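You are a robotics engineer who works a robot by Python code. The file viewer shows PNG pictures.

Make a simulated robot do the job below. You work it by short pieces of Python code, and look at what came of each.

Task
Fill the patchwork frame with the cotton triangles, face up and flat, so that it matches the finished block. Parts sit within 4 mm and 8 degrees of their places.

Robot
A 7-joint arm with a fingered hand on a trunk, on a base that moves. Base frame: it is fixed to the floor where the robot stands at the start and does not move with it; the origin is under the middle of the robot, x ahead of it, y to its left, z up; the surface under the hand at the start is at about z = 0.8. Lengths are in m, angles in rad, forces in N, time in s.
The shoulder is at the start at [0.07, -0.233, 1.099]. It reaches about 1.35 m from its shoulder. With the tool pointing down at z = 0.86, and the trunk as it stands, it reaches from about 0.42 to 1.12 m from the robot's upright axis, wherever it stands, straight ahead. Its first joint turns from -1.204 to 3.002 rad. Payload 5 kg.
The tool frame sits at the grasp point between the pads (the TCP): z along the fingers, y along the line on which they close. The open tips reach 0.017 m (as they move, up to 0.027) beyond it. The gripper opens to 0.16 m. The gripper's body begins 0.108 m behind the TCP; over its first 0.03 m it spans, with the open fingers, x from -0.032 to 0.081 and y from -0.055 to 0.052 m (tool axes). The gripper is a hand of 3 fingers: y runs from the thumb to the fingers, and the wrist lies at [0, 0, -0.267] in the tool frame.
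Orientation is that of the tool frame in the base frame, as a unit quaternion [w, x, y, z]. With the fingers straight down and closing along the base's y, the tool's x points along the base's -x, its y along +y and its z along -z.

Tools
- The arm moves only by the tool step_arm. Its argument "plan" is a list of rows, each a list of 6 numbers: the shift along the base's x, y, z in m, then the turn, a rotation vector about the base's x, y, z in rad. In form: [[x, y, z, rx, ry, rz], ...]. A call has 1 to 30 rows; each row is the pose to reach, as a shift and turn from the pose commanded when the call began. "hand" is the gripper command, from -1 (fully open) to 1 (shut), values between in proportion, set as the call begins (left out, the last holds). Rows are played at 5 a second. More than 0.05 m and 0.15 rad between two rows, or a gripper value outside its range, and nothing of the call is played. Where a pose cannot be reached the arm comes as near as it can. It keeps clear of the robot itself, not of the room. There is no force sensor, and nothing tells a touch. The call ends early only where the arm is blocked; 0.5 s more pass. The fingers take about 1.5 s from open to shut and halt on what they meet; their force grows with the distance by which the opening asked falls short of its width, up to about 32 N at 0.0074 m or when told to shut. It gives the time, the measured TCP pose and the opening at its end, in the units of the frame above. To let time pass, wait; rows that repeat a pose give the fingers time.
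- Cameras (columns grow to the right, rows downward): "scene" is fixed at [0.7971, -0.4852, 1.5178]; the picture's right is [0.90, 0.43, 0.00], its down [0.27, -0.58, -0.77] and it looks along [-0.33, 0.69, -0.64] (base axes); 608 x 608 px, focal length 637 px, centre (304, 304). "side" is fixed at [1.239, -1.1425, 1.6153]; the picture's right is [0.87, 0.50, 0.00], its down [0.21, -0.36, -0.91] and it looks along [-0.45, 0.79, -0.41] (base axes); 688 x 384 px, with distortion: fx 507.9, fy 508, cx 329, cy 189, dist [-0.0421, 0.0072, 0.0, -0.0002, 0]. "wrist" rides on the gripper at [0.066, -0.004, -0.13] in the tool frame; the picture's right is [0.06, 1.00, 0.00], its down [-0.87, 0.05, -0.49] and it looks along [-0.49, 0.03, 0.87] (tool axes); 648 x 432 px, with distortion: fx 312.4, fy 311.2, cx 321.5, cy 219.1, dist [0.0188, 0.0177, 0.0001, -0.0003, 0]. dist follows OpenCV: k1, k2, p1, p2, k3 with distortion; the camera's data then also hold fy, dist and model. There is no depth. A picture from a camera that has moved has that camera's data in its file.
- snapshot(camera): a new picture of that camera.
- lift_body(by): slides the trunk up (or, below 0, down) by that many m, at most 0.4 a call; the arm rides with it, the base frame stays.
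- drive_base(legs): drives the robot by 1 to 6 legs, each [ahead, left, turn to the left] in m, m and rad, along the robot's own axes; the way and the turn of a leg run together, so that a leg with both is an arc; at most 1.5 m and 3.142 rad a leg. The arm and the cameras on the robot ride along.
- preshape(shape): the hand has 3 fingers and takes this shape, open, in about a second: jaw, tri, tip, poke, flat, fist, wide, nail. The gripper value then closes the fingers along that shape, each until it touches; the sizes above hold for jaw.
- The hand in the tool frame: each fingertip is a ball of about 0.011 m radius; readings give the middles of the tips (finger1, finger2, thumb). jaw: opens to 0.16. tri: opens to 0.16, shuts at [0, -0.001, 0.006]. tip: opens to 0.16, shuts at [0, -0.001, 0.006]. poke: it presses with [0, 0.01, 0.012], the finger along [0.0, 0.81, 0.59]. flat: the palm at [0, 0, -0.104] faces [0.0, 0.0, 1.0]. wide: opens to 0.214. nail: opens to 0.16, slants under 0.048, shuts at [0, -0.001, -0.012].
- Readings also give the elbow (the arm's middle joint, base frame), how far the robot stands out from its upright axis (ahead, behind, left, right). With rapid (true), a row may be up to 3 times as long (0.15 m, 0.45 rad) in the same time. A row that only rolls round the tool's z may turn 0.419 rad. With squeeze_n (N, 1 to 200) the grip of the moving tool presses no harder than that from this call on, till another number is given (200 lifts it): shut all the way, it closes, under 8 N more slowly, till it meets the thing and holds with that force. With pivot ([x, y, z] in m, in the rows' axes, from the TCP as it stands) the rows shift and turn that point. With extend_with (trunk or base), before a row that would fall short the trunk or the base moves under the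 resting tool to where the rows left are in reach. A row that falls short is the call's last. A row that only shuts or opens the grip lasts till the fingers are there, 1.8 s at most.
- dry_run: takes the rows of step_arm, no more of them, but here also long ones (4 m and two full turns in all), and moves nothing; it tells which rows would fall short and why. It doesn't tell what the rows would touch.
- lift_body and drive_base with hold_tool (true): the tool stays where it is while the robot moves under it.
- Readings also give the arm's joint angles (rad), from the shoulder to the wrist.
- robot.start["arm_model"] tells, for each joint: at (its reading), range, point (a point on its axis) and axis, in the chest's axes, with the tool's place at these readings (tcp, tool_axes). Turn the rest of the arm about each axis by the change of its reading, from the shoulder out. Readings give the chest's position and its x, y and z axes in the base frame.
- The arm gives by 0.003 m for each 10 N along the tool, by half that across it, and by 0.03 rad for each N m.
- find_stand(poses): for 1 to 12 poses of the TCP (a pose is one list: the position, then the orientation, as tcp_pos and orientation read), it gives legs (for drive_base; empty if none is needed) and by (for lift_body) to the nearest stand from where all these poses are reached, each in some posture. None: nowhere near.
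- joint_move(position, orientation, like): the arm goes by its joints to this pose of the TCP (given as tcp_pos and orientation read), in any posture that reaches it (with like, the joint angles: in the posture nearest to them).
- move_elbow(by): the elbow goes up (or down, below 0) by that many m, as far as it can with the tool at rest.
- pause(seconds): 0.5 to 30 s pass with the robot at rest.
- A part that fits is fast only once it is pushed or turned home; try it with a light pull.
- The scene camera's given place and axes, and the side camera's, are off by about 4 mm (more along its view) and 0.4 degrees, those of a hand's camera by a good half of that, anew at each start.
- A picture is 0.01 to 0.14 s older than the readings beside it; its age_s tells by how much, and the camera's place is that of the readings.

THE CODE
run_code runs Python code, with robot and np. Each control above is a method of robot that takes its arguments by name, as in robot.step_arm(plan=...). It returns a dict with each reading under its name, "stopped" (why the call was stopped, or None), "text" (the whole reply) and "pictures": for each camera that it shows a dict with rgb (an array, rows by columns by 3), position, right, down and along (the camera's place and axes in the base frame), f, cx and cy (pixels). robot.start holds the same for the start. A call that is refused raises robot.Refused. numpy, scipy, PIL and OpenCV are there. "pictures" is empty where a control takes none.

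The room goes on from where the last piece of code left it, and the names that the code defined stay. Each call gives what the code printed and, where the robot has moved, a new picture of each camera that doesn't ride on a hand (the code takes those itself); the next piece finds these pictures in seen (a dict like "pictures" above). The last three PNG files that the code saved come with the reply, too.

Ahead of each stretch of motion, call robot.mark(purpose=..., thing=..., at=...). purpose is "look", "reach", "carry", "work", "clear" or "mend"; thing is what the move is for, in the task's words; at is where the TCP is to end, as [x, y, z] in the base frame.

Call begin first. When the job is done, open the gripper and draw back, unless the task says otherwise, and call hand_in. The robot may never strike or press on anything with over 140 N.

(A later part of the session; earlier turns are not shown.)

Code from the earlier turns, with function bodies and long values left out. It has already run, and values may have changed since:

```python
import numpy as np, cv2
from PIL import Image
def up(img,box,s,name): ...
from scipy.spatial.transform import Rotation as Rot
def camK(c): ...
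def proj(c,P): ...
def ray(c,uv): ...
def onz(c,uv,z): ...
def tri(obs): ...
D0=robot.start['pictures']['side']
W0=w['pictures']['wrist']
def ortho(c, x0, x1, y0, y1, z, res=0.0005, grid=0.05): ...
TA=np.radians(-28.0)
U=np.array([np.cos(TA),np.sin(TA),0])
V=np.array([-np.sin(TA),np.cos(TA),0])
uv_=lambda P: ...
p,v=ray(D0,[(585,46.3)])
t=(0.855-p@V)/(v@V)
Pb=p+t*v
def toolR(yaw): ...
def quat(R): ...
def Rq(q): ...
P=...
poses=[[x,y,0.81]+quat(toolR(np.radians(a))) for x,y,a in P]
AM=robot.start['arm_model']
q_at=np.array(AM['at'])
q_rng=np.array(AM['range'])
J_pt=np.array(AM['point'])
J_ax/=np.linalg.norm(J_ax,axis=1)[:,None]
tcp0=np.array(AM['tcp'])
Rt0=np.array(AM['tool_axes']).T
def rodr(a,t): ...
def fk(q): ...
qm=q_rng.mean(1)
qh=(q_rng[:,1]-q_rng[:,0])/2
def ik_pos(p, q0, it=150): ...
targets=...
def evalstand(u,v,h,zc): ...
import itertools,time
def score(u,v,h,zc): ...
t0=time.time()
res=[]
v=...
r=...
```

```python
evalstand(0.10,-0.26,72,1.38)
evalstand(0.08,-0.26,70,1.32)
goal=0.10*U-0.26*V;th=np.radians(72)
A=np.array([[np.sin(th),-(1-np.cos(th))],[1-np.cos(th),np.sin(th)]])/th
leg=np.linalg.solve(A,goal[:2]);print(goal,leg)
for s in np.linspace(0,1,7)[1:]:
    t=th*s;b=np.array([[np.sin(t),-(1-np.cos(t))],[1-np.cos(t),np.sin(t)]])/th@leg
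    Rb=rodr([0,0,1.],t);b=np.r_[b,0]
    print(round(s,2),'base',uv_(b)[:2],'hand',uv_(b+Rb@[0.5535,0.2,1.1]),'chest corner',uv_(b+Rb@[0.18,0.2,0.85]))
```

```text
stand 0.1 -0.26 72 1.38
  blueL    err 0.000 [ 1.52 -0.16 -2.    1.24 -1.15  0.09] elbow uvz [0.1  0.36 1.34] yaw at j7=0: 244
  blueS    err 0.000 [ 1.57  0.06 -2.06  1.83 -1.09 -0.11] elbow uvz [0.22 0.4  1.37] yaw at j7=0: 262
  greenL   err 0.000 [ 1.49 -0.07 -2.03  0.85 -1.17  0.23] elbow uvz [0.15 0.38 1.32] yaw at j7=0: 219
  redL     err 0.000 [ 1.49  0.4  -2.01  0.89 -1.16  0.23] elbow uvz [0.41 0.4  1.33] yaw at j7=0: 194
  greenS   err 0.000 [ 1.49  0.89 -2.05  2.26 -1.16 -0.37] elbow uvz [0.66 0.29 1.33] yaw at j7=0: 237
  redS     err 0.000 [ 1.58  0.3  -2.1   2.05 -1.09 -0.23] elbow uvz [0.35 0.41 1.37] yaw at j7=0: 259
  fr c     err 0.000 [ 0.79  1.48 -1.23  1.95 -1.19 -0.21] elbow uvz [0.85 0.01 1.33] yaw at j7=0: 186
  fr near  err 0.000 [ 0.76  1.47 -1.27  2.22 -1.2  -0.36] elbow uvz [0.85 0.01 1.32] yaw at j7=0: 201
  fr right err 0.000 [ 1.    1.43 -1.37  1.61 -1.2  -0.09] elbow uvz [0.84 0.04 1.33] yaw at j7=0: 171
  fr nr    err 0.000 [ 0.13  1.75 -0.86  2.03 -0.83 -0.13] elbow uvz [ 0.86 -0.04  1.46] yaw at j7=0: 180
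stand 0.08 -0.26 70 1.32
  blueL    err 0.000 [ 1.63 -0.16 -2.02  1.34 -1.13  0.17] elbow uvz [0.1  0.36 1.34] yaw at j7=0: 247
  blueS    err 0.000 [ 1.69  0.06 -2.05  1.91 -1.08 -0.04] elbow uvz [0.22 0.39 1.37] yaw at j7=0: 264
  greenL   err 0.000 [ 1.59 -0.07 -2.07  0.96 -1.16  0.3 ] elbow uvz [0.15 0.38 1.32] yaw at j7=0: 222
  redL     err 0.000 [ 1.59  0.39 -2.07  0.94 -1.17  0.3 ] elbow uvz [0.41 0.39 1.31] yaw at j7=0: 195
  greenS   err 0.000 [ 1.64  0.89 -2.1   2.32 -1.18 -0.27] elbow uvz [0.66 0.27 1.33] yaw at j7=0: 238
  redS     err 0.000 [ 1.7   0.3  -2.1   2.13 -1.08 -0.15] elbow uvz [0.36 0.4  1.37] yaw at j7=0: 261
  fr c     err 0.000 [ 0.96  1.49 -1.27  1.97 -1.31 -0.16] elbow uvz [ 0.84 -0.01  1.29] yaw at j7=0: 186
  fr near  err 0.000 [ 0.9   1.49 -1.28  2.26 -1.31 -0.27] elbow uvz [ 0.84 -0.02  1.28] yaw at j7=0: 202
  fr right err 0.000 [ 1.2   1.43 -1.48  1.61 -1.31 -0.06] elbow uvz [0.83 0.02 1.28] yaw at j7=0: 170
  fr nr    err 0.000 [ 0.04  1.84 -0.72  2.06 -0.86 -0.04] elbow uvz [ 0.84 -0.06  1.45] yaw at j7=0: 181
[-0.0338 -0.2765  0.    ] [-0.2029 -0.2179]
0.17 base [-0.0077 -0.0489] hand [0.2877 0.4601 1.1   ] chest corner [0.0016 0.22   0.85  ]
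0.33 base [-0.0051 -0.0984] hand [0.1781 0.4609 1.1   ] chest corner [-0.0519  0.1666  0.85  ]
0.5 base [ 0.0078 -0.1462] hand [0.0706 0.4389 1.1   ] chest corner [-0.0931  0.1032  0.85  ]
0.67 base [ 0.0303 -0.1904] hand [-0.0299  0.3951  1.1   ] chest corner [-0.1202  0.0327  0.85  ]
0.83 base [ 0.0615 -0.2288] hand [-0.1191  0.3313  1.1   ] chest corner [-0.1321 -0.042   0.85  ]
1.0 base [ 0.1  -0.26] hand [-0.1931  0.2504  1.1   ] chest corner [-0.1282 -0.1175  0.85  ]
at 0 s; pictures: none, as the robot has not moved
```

```python
robot.mark(purpose='reach',thing='cotton triangles',at=[0.5535,0.1993,1.1023])
r=robot.lift_body(by=0.26,hold_tool=True);print(r['text'])
if r['stopped'] is None:
    r=robot.drive_base(legs=[[-0.203,-0.218,1.257]],hold_tool=True);print(r['text'])
```

```text
time_s: 4.3
tcp_pos: [0.5521, 0.199, 1.1005]
orientation: [-0.001, 0.0, 1.0, -0.001]
opening: 0.1597
shape: jaw
fingertips: [[0.0153, 0.0898, 0.0068], [-0.0146, 0.0897, 0.0074], [0.0004, -0.0918, 0.0051]]
joint angles: [2.07, 0.014, -1.854, 1.962, -1.126, 0.358, 1.958]
elbow: [0.5677, -0.2017, 1.6157]
trunk travel left (down, up): [-0.749, 0.191]
robot x, y, heading: [-0.0003, -0.0031, -0.001]
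stands out: [0.666, 0.28, 0.301, 0.311]
chest position: [0.0062, -0.0014, 1.3559]
chest axes: [[1.0, 0.0, -0.0044], [0.0, 1.0, 0.0011], [0.0044, -0.0011, 1.0]]
time_s: 14.8
tcp_pos: [0.5554, 0.1959, 1.1015]
orientation: [0.001, -0.002, 1.0, 0.002]
opening: 0.1598
shape: jaw
fingertips: [[0.0155, 0.0906, 0.0067], [-0.0149, 0.091, 0.0057], [0.0004, -0.0918, 0.0051]]
joint angles: [2.236, 1.038, -2.203, 2.091, -1.377, 0.248, 2.227]
elbow: [0.7371, -0.1887, 1.533]
trunk travel left (down, up): [-0.749, 0.191]
robot x, y, heading: [-0.0355, -0.2803, 1.258]
stands out: [0.74, 0.28, 0.28, 0.807]
chest position: [-0.0239, -0.2803, 1.3577]
chest axes: [[0.3101, 0.9507, -0.0033], [-0.9507, 0.3101, 0.0053], [0.006, 0.0015, 1.0]]
at 15 s; pictures: scene, side
```

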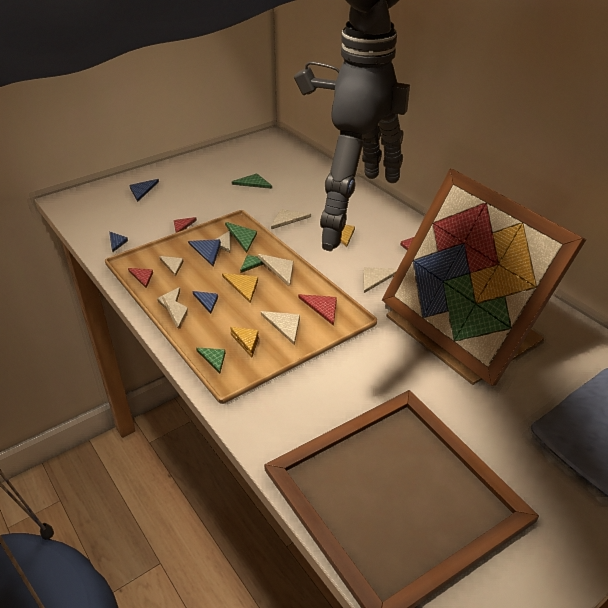

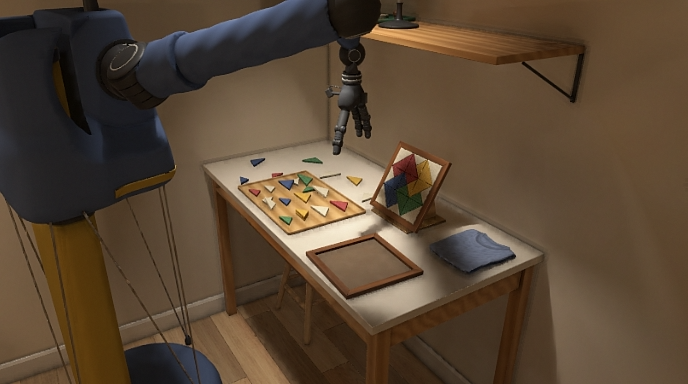

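```python
import pickle,os
S1=seen['scene'];D1=seen['side']
print({k:r[k] for k in ['tcp_pos','orientation','opening','fingertips']})
ST={'r':r,'p':np.array(r['tcp_pos'],float),'R':Rq(r['orientation']),'yaw':np.radians(90.),'hand':-1}
SHOTS=[]
def shot(tag=''):
    c=robot.snapshot(camera='wrist')['pictures']['wrist'];c=dict(c)
    rr=ST['r'];c['tcp']=np.array(rr['tcp_pos'],float);c['Rt']=Rq(rr['orientation']);c['tips']=np.array(rr['fingertips']);c['opening']=rr['opening'];c['tag']=tag
    SHOTS.append(c);return c
c=shot('start2')
print(c['position'],c['Rt'].T@(c['position']-c['tcp']),c['Rt'].T@np.array([c['right'],c['down'],c['along']]).T)
Image.fromarray(ortho(S1,-0.15,0.62,0.02,0.70,0.8,0.0005)).save('a.png')
up(c['rgb'],(0,0,648,432),2,'c.png')
```

```text
{'tcp_pos': [0.5554, 0.1959, 1.1015], 'orientation': [0.001, -0.002, 1.0, 0.002], 'opening': 0.1598, 'fingertips': [[0.0155, 0.0906, 0.0067], [-0.0149, 0.091, 0.0057], [0.0004, -0.0918, 0.0051]]}
[0.4879 0.1909 1.231 ] [ 0.0673 -0.0042 -0.1297] [[ 0.0589 -0.869  -0.4913]
 [ 0.9982  0.0522  0.0274]
 [ 0.0018 -0.4921  0.8706]]
at 15 s; pictures: a.png, c.png
```

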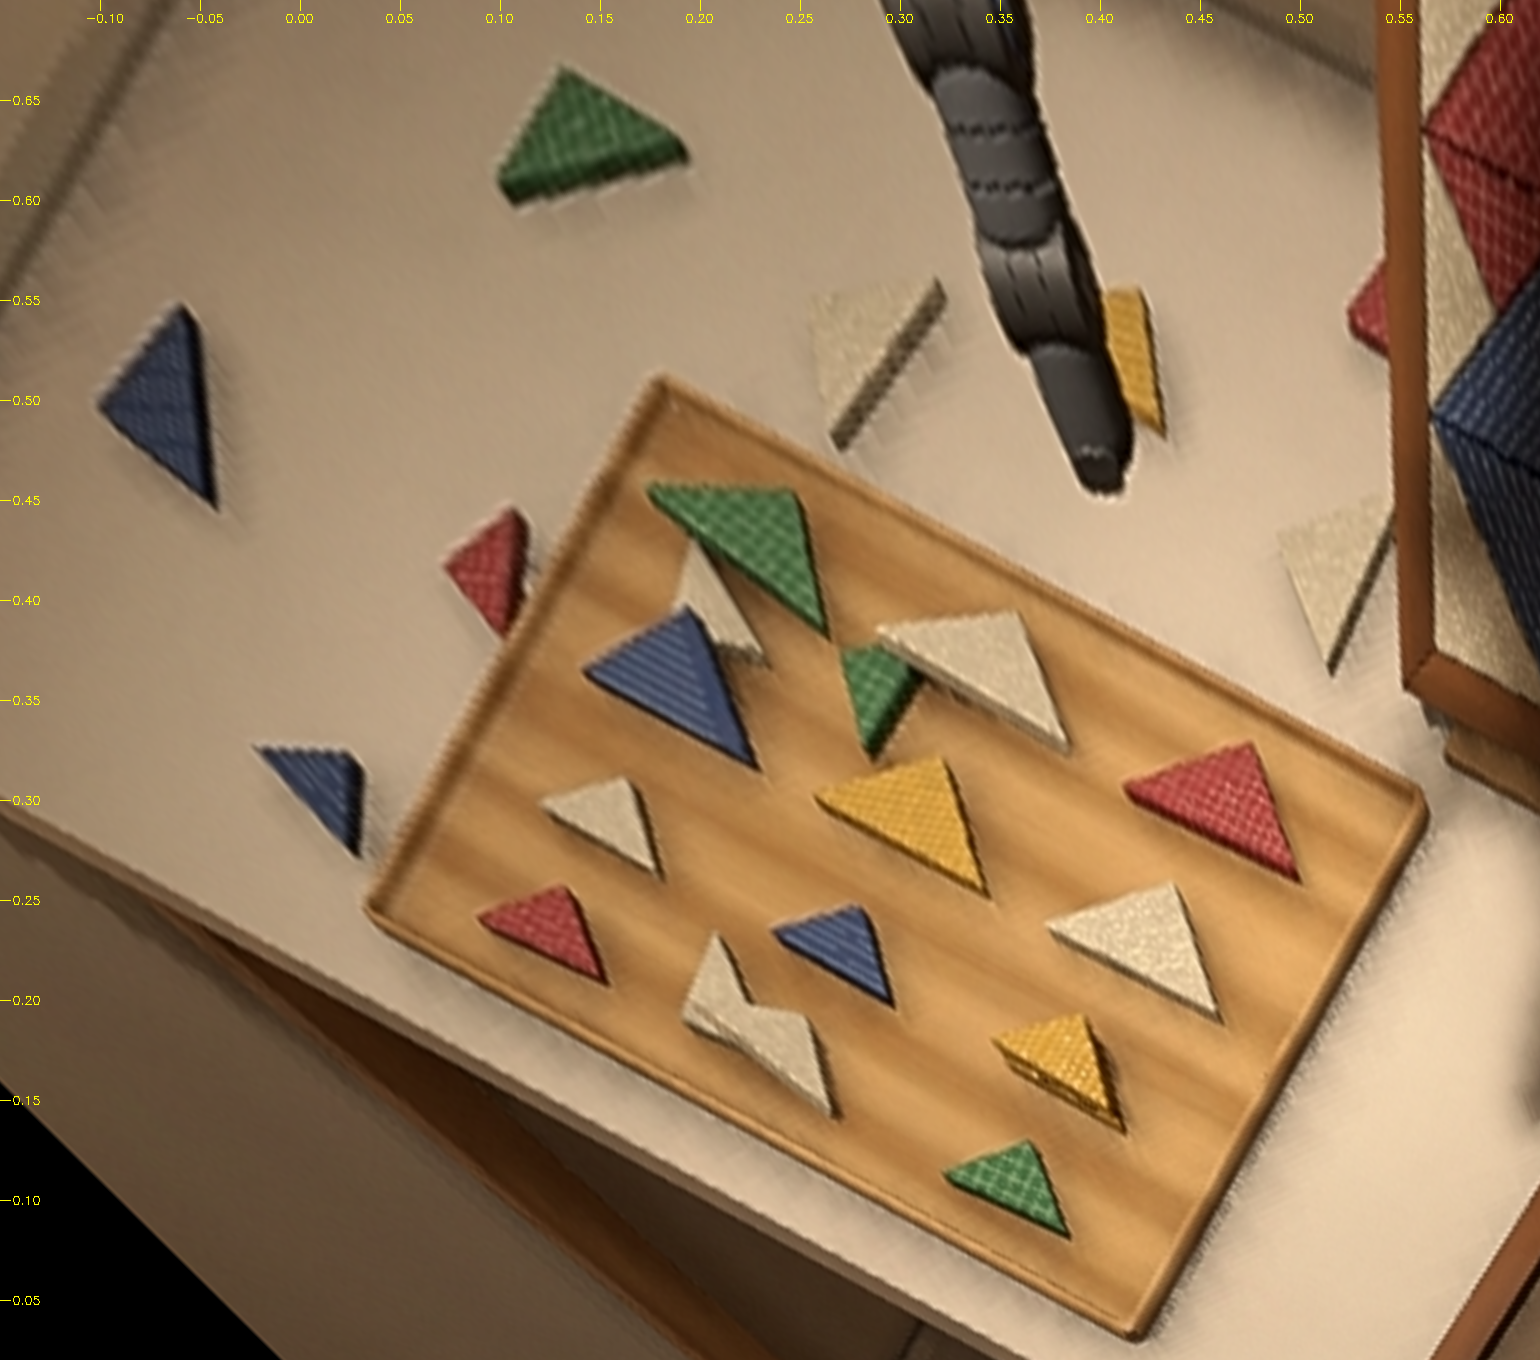

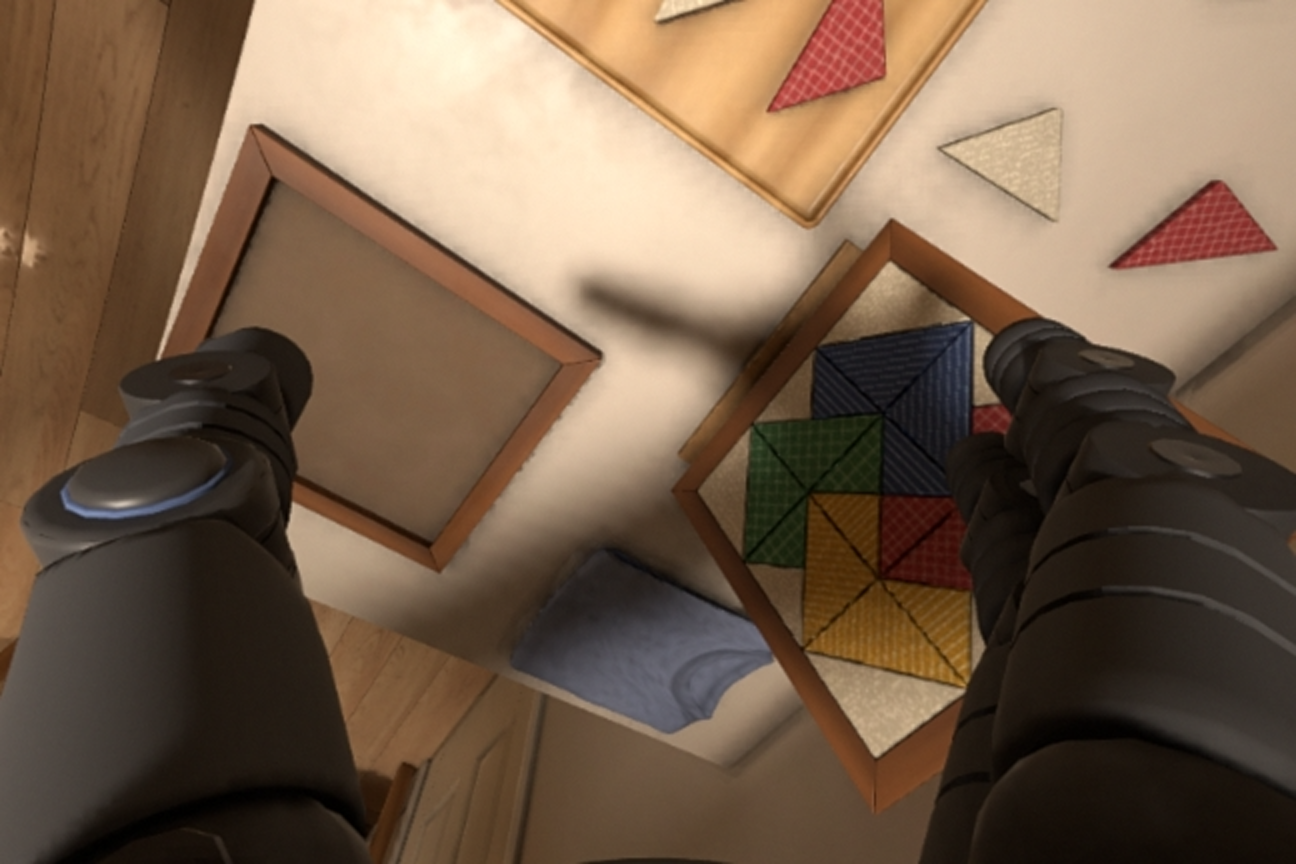

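```python
def sm(s): return s*s*(3-2*s)
def hand_for(op): return float(np.clip(1-2*op/0.16,-1,1))
def make_rows(pts,yaw,tilt=None,vmax=0.045,wmax=0.14,nmin=2,rot_span=(0,1),ease=True):
    # pts: Bezier control points after the present pose (last = goal); yaw unwrapped; tilt = rotvec (base) applied on the upright tool
    C=np.array([ST['p']]+[np.array(p,float) for p in pts]);n=len(C)-1
    from math import comb
    t=np.linspace(0,1,400);B=sum(comb(n,i)*(t**i*(1-t)**(n-i))[:,None]*C[i] for i in range(n+1))
    y0=ST['yaw'];t0=Rot.from_matrix(ST['R']@toolR(y0).T).as_rotvec();t1=np.zeros(3) if tilt is None else np.array(tilt,float)
    L=np.r_[0,np.cumsum(np.linalg.norm(np.diff(B,axis=0),axis=1))];s=L/L[-1] if L[-1]>1e-6 else t
    f=np.clip((s-rot_span[0])/(rot_span[1]-rot_span[0]),0,1)
    ang=abs(yaw-y0)+np.linalg.norm(t1-t0)
    cost=np.r_[0,np.cumsum(np.maximum(np.diff(L)/vmax,np.diff(f)*ang/wmax)+1e-9)]
    N=max(nmin,int(np.ceil(cost[-1]))+(2 if ease and cost[-1]>2 else 0))
    while True:
        wgt=np.ones(N)
        if ease and N>=4: wgt[0]=wgt[-1]=0.4;wgt[1]=wgt[-2]=0.8
        if cost[-1]/wgt.sum()<=1.02: break
        N+=1
    cs=np.cumsum(wgt)/wgt.sum()*cost[-1];poses=[]
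    for c_ in cs:
        p=np.array([np.interp(c_,cost,B[:,k]) for k in range(3)]);ff=np.interp(c_,cost,f)
        poses.append((p,Rot.from_rotvec(t0+(t1-t0)*ff).as_matrix()@toolR(y0+(yaw-y0)*ff),y0+(yaw-y0)*ff))
    return poses
def rel_rows(poses):
    return [[float(x) for x in np.r_[p-ST['p'],Rot.from_matrix(R@ST['R'].T).as_rotvec()]] for p,R,_ in poses]
def brief(r):
    R=Rq(r['orientation']);e=np.array(r['tcp_pos'])-ST['p'];er=Rot.from_matrix(R@ST['R'].T).as_rotvec()
    print('t %.1f tcp'%r['time_s'],r['tcp_pos'],'err mm',np.round(e*1e3,1),'mrad',np.round(er*1e3),'open',r['opening'],'q',np.round(r['joint angles'],2),'elb',np.round(uv_(np.array(r['elbow'])),2),'STOP '+str(r['stopped']) if r['stopped'] else '')
def play(poses,hand=None,quiet=False,**kw):
    for i in range(0,len(poses),30):
        ch=poses[i:i+30];a=dict(plan=rel_rows(ch),**kw)
        if hand is not None: a['hand']=hand;ST['hand']=hand
        r=robot.step_arm(**a);ST['r']=r;ST['p'],ST['R'],ST['yaw']=ch[-1]
        if r['stopped']:
            print(r['text']);raise RuntimeError('stopped')
    if not quiet: brief(r)
    return r
def go(pts,yaw=None,hand=None,tilt=None,kw={},**a):
    return play(make_rows(pts,ST['yaw'] if yaw is None else yaw,tilt,**a),hand,**kw)
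def dry(pts,yaw,tilt=None,**a):
    ps=make_rows(pts,yaw,tilt,**a)
    if len(ps)>30: ps=[ps[int(round(i))] for i in np.linspace(0,len(ps)-1,30)]
    print(robot.dry_run(plan=rel_rows(ps))['text'])
goal=[0.428,0.236,0.96]
dry([goal,],np.radians(63))
dry([[0.428,0.236,0.82],],np.radians(63))
robot.mark(purpose='reach',thing='large cream triangle',at=[0.428,0.236,0.815])
r=go([[0.45,0.23,1.04],goal],np.radians(63),hand=hand_for(0.07))
print(r['text'])
c=shot('in1');up(c['rgb'],(0,0,648,432),2,'c.png')
```

```text
every row is in reach
fingertips at the last pose, as now bent (base frame): [[0.454, 0.322, 0.955], [0.48, 0.308, 0.955], [0.384, 0.153, 0.956]]
every row is in reach
fingertips at the last pose, as now bent (base frame): [[0.454, 0.322, 0.815], [0.48, 0.308, 0.815], [0.384, 0.153, 0.816]]
t 16.6 tcp [0.4264, 0.2345, 0.9596] err mm [-1.6 -1.5 -0.4] mrad [ 1. -2.  1.] open 0.0727 q [ 1.94  0.82 -2.17  2.13 -1.18  0.04  2.97] elb [0.64 0.29 1.49] 
time_s: 16.6
tcp_pos: [0.4264, 0.2345, 0.9596]
orientation: [0.001, 0.233, 0.972, 0.001]
opening: 0.0727
shape: jaw
fingertips: [[0.0145, 0.046, 0.0058], [-0.0147, 0.0458, 0.0062], [-0.0004, -0.0495, 0.005]]
joint angles: [1.943, 0.824, -2.168, 2.133, -1.176, 0.04, 2.969]
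elbow: [0.7029, -0.0447, 1.4896]
joints allow a turn about the tool's z of: [0.0, -5.934]
trunk travel left (down, up): [-0.749, 0.191]
robot x, y, heading: [-0.0355, -0.2803, 1.258]
stands out: [0.721, 0.28, 0.28, 0.726]
chest position: [-0.0244, -0.2782, 1.3597]
chest axes: [[0.3102, 0.9507, -0.0041], [-0.9506, 0.3103, 0.0045], [0.0056, 0.0025, 1.0]]
at 17 s; pictures: scene, side, c.png
```

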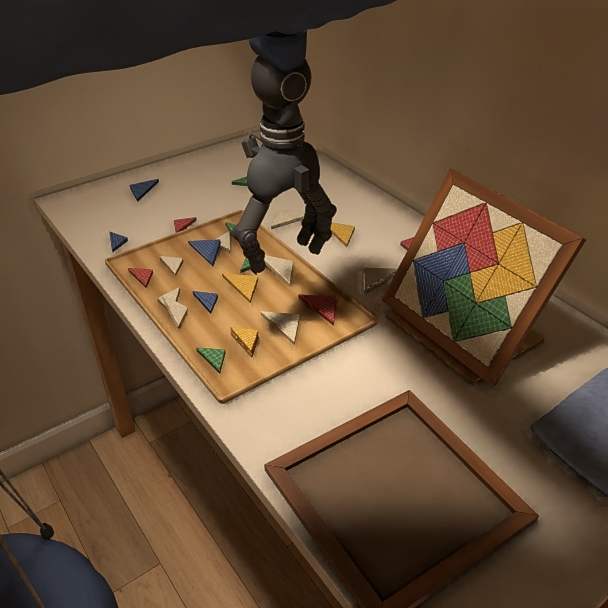

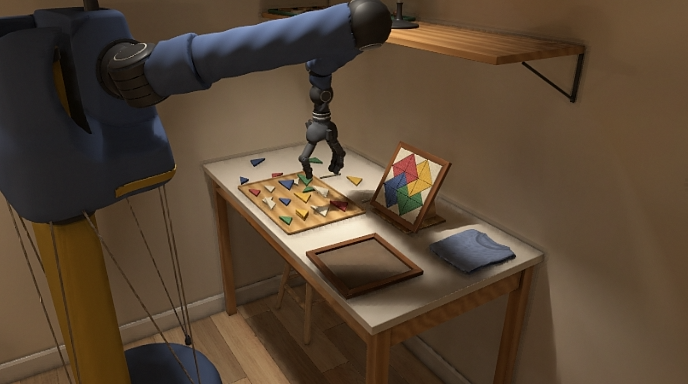

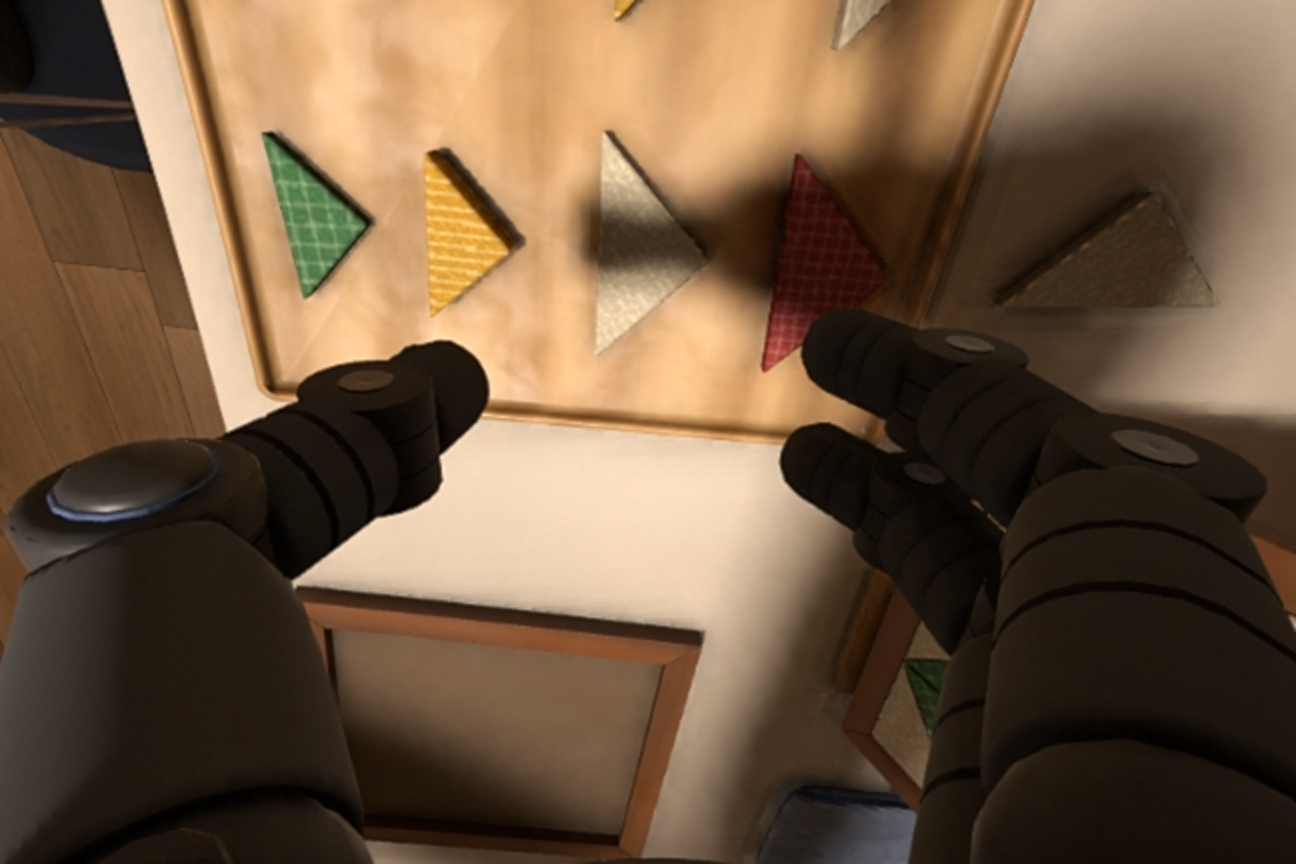

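```python
def zoom(c,box,s,name=None,gain=1.0,gamma=1.0,grid=10,lines=None):
    x0,y0,x1,y1=[int(b) for b in box];im=c['rgb']
    M=np.array([[s,0,-x0*s],[0,s,-y0*s]],float)   # pixel centre (x0,y0) -> (0,0)
    z=cv2.warpAffine(im,M,(int((x1-x0)*s),int((y1-y0)*s)),flags=cv2.INTER_CUBIC).astype(float)
    z=np.clip(255*(z*gain/255)**gamma,0,255).astype(np.uint8)
    if grid:
        for x in range(int(np.ceil(x0/grid)*grid),x1,grid):
            cv2.line(z,(int((x-x0)*s),0),(int((x-x0)*s),8),(0,255,255),1);cv2.putText(z,str(x),(int((x-x0)*s)-12,20),0,0.35,(0,255,255),1)
        for y in range(int(np.ceil(y0/grid)*grid),y1,grid):
            cv2.line(z,(0,int((y-y0)*s)),(8,int((y-y0)*s)),(0,255,255),1);cv2.putText(z,str(y),(10,int((y-y0)*s)+4),0,0.35,(0,255,255),1)
    for uv,col in (lines or []):
        q=((np.asarray(uv)-[x0,y0])*s*16).astype(np.int32)
        cv2.polylines(z,[q],False,col,1,cv2.LINE_AA,4)
    if name: Image.fromarray(z).save(name)
    return z
C1=SHOTS[-1]
zoom(C1,(120,50,460,200),4.5,'a.png',gamma=0.7)
print('red corner',tri([(W0,(381,59)),(SHOTS[0],(384.5,55.5)),(C1,(381.5,186))]))
print('red apex',tri([(W0,(438.5,40.5)),(SHOTS[0],(442,38.5)),(C1,(443,137))]))
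print('cream corner',tri([(W0,(324.5,13.5)),(SHOTS[0],(328.5,10)),(C1,(298,177))]))
print('frame outer',tri([(W0,(298.5,179)),(SHOTS[0],(300.5,178)),(C1,(350,322))]))
print('frame inner',tri([(W0,(277.5,184.5)),(SHOTS[0],(279.5,182)),(C1,(331,332))]))
print('cream2',tri([(W0,(466,77)),(SHOTS[0],(470,74)),(C1,(501,152))]))
```

```text
red corner (array([0.4978, 0.2659, 0.8151]), [array([0., 0.]), array([-0.5, -0.2]), array([0.6, 0. ])])
red apex (array([0.4765, 0.3301, 0.8106]), [array([-0.2,  1. ]), array([-0.1, -1. ]), array([ 0.3, -0. ])])
cream corner (array([0.458 , 0.1969, 0.8149]), [array([0.6, 0.4]), array([-0.7, -0.5]), array([0.1, 0. ])])
frame outer (array([0.6574, 0.1725, 0.8142]), [array([0. , 0.7]), array([ 0. , -0.7]), array([-0.1, -0. ])])
frame inner (array([0.6682, 0.1423, 0.8106]), [array([0.2, 0. ]), array([0.1, 0.1]), array([-0.3, -0. ])])
cream2 (array([0.512 , 0.3747, 0.8084]), [array([0.4, 0.3]), array([-0.1, -0.2]), array([-0.6,  0.1])])
at 17 s; pictures: a.png
```

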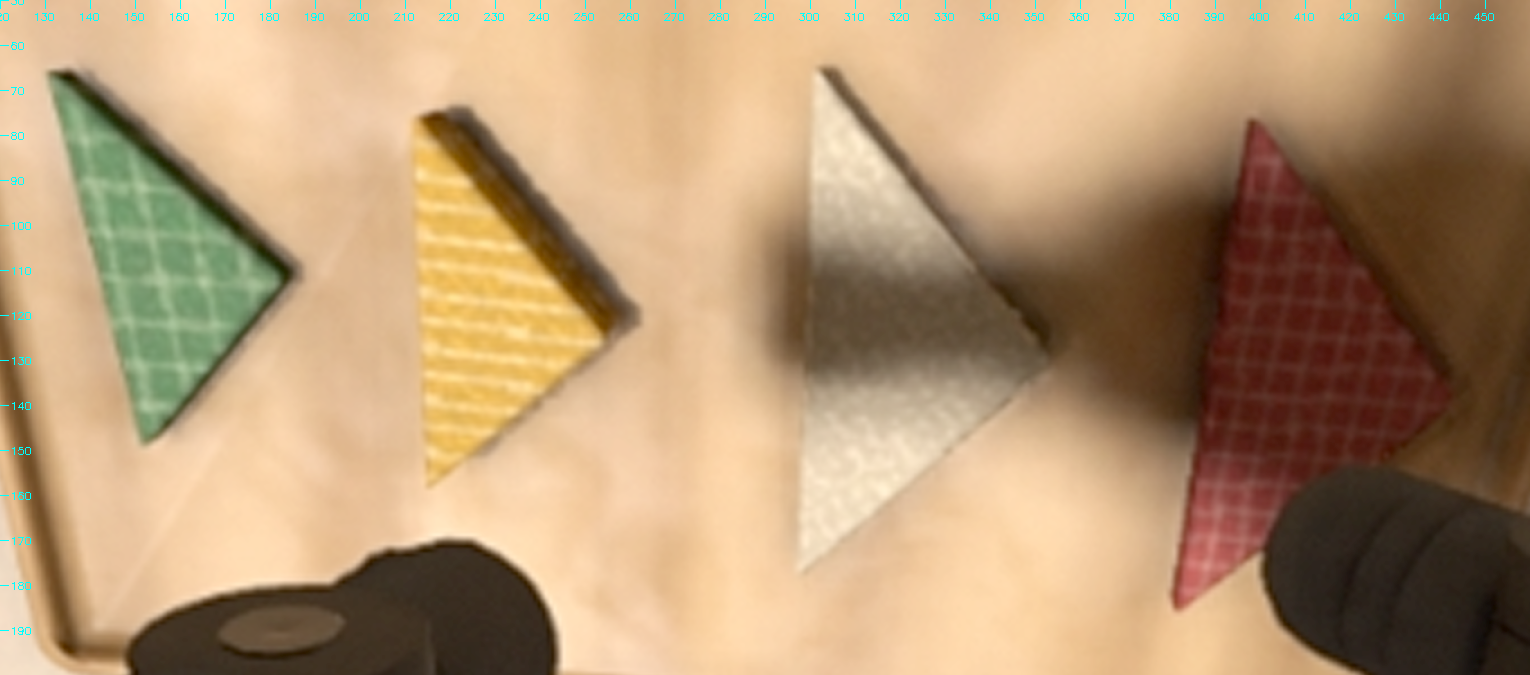

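```python
Pc=onz(C1,[(301.5,65),(353,130.5),(298,177.5)],0.812);print(Pc,np.linalg.norm(Pc[0]-Pc[2]),np.linalg.norm(Pc[0]-Pc[1]),np.linalg.norm(Pc[1]-Pc[2]))
m=(Pc[0]+Pc[2])/2;d=Pc[1]-m;yaw=np.arctan2(d[1],d[0]);print(m,np.degrees(yaw),np.linalg.norm(d))
ctr=m+d/np.linalg.norm(d)*0.019
r=go([[ctr[0],ctr[1],0.86]],yaw,hand=hand_for(0.052))
print(r['fingertips'])
C2=shot('pre1');zoom(C2,(120,0,520,330),3.5,'a.png',gamma=0.6)
```

```text
[[0.3747 0.2396 0.812 ]
 [0.4388 0.2589 0.812 ]
 [0.4594 0.1959 0.812 ]] 0.09528835984641257 0.06697750447050536 0.06632477207479621
[0.417  0.2177 0.812 ] 62.14273691917707 0.046610222777629634
t 18.8 tcp [0.4243, 0.2328, 0.8604] err mm [-1.6 -1.7  0.4] mrad [-2. -1. -3.] open 0.0525 q [ 1.7   0.83 -2.08  2.06 -1.17 -0.12  2.93] elb [0.64 0.31 1.4 ] 
[[0.0151, 0.0372, 0.0064], [-0.0144, 0.0361, 0.0062], [0.0004, -0.0378, 0.0052]]
at 19 s; pictures: scene, side, a.png
```

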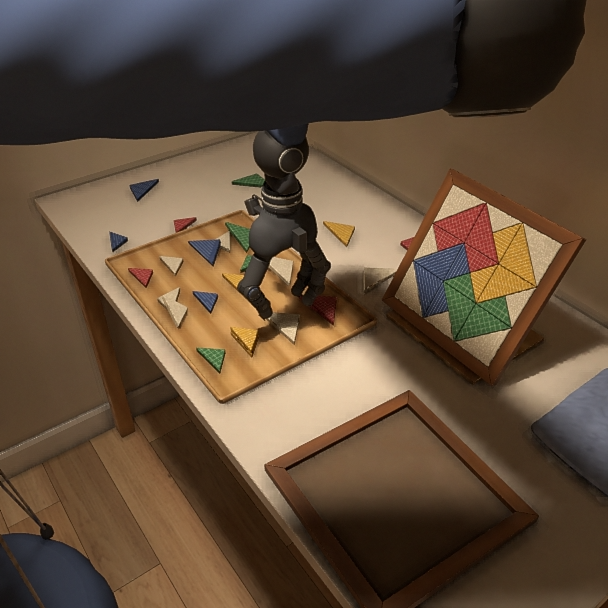

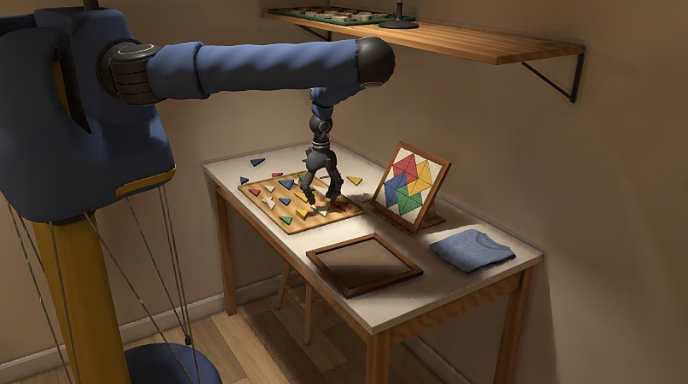

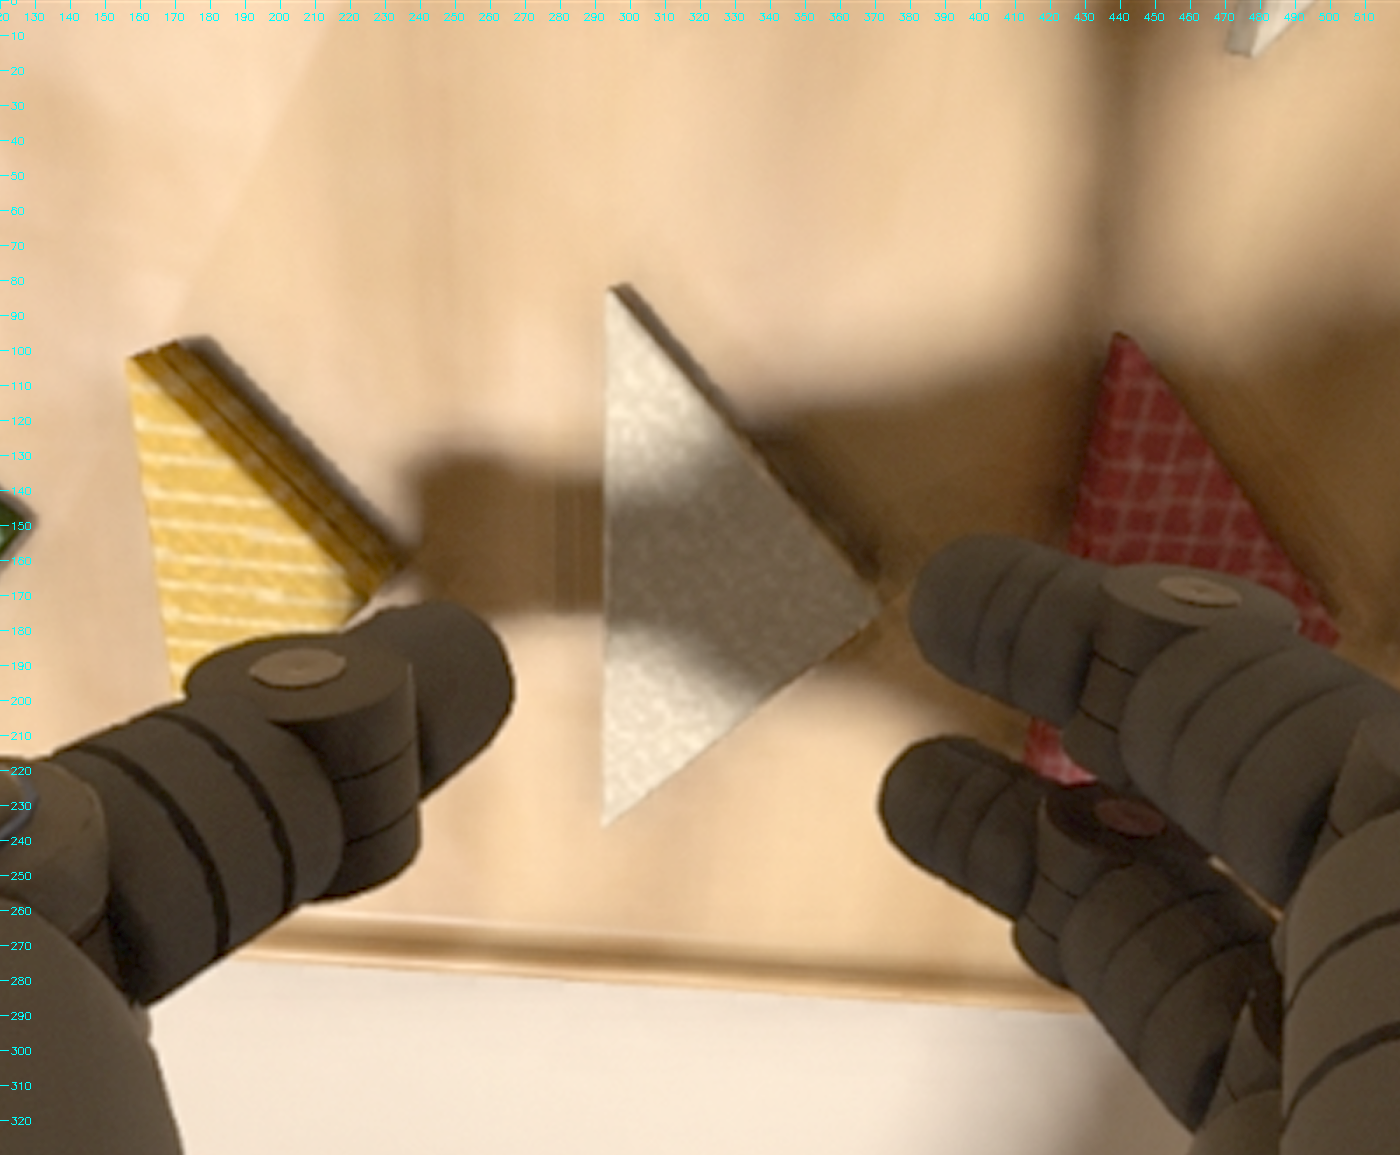

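```python
ST['p']=ST['p']+np.array([-0.0016,-0.0016,0])
def ball_outline(c,X,r):
    p=np.array(c['position']);d=X-p;D=np.linalg.norm(d);d/=D
    a=np.cross(d,[1,0,0.]);a/=np.linalg.norm(a);b=np.cross(d,a);t=np.linspace(0,2*np.pi,60)
    s=r/D;return proj(c,p+np.sqrt(1-s*s)*d+s*(np.cos(t)[:,None]*a+np.sin(t)[:,None]*b))
for cc,nm,box in [(C2,'a.png',(200,130,480,270)),(C1,'b.png',(180,130,470,280))]:
    L=[(ball_outline(cc,cc['tcp']+cc['Rt']@t,0.011),(0,255,0)) for t in cc['tips']]
    zoom(cc,box,5.5,nm,gamma=0.6,lines=L)
zoom(C2,(145,70,385,190),6.5,'c.png',gamma=0.6)
for nm,a,b in [('top',(301.5,65),(293.7,82.5)),('apex',(353,130.5),(372,174)),('bot',(298,177.5),(292.5,236.5)),('yel',(212,76),(156.5,102)),('red',(398,76),(439,94.5))]:
    print(nm,tri([(C1,a),(C2,b)]))
```

```text
top (array([0.3745, 0.2395, 0.8127]), [array([-0.2, -0.1]), array([0.3, 0.2])])
apex (array([0.4381, 0.2591, 0.8148]), [array([ 0.2, -0.1]), array([-0.3,  0.1])])
bot (array([0.4584, 0.1962, 0.8143]), [array([-0.3, -0.1]), array([0.4, 0. ])])
yel (array([0.354 , 0.1743, 0.824 ]), [array([-0.1, -0.2]), array([0.2, 0.3])])
red (array([0.414 , 0.3086, 0.8039]), [array([ 0.1, -0.3]), array([-0.2,  0.4])])
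at 19 s; pictures: a.png, b.png, c.png
```

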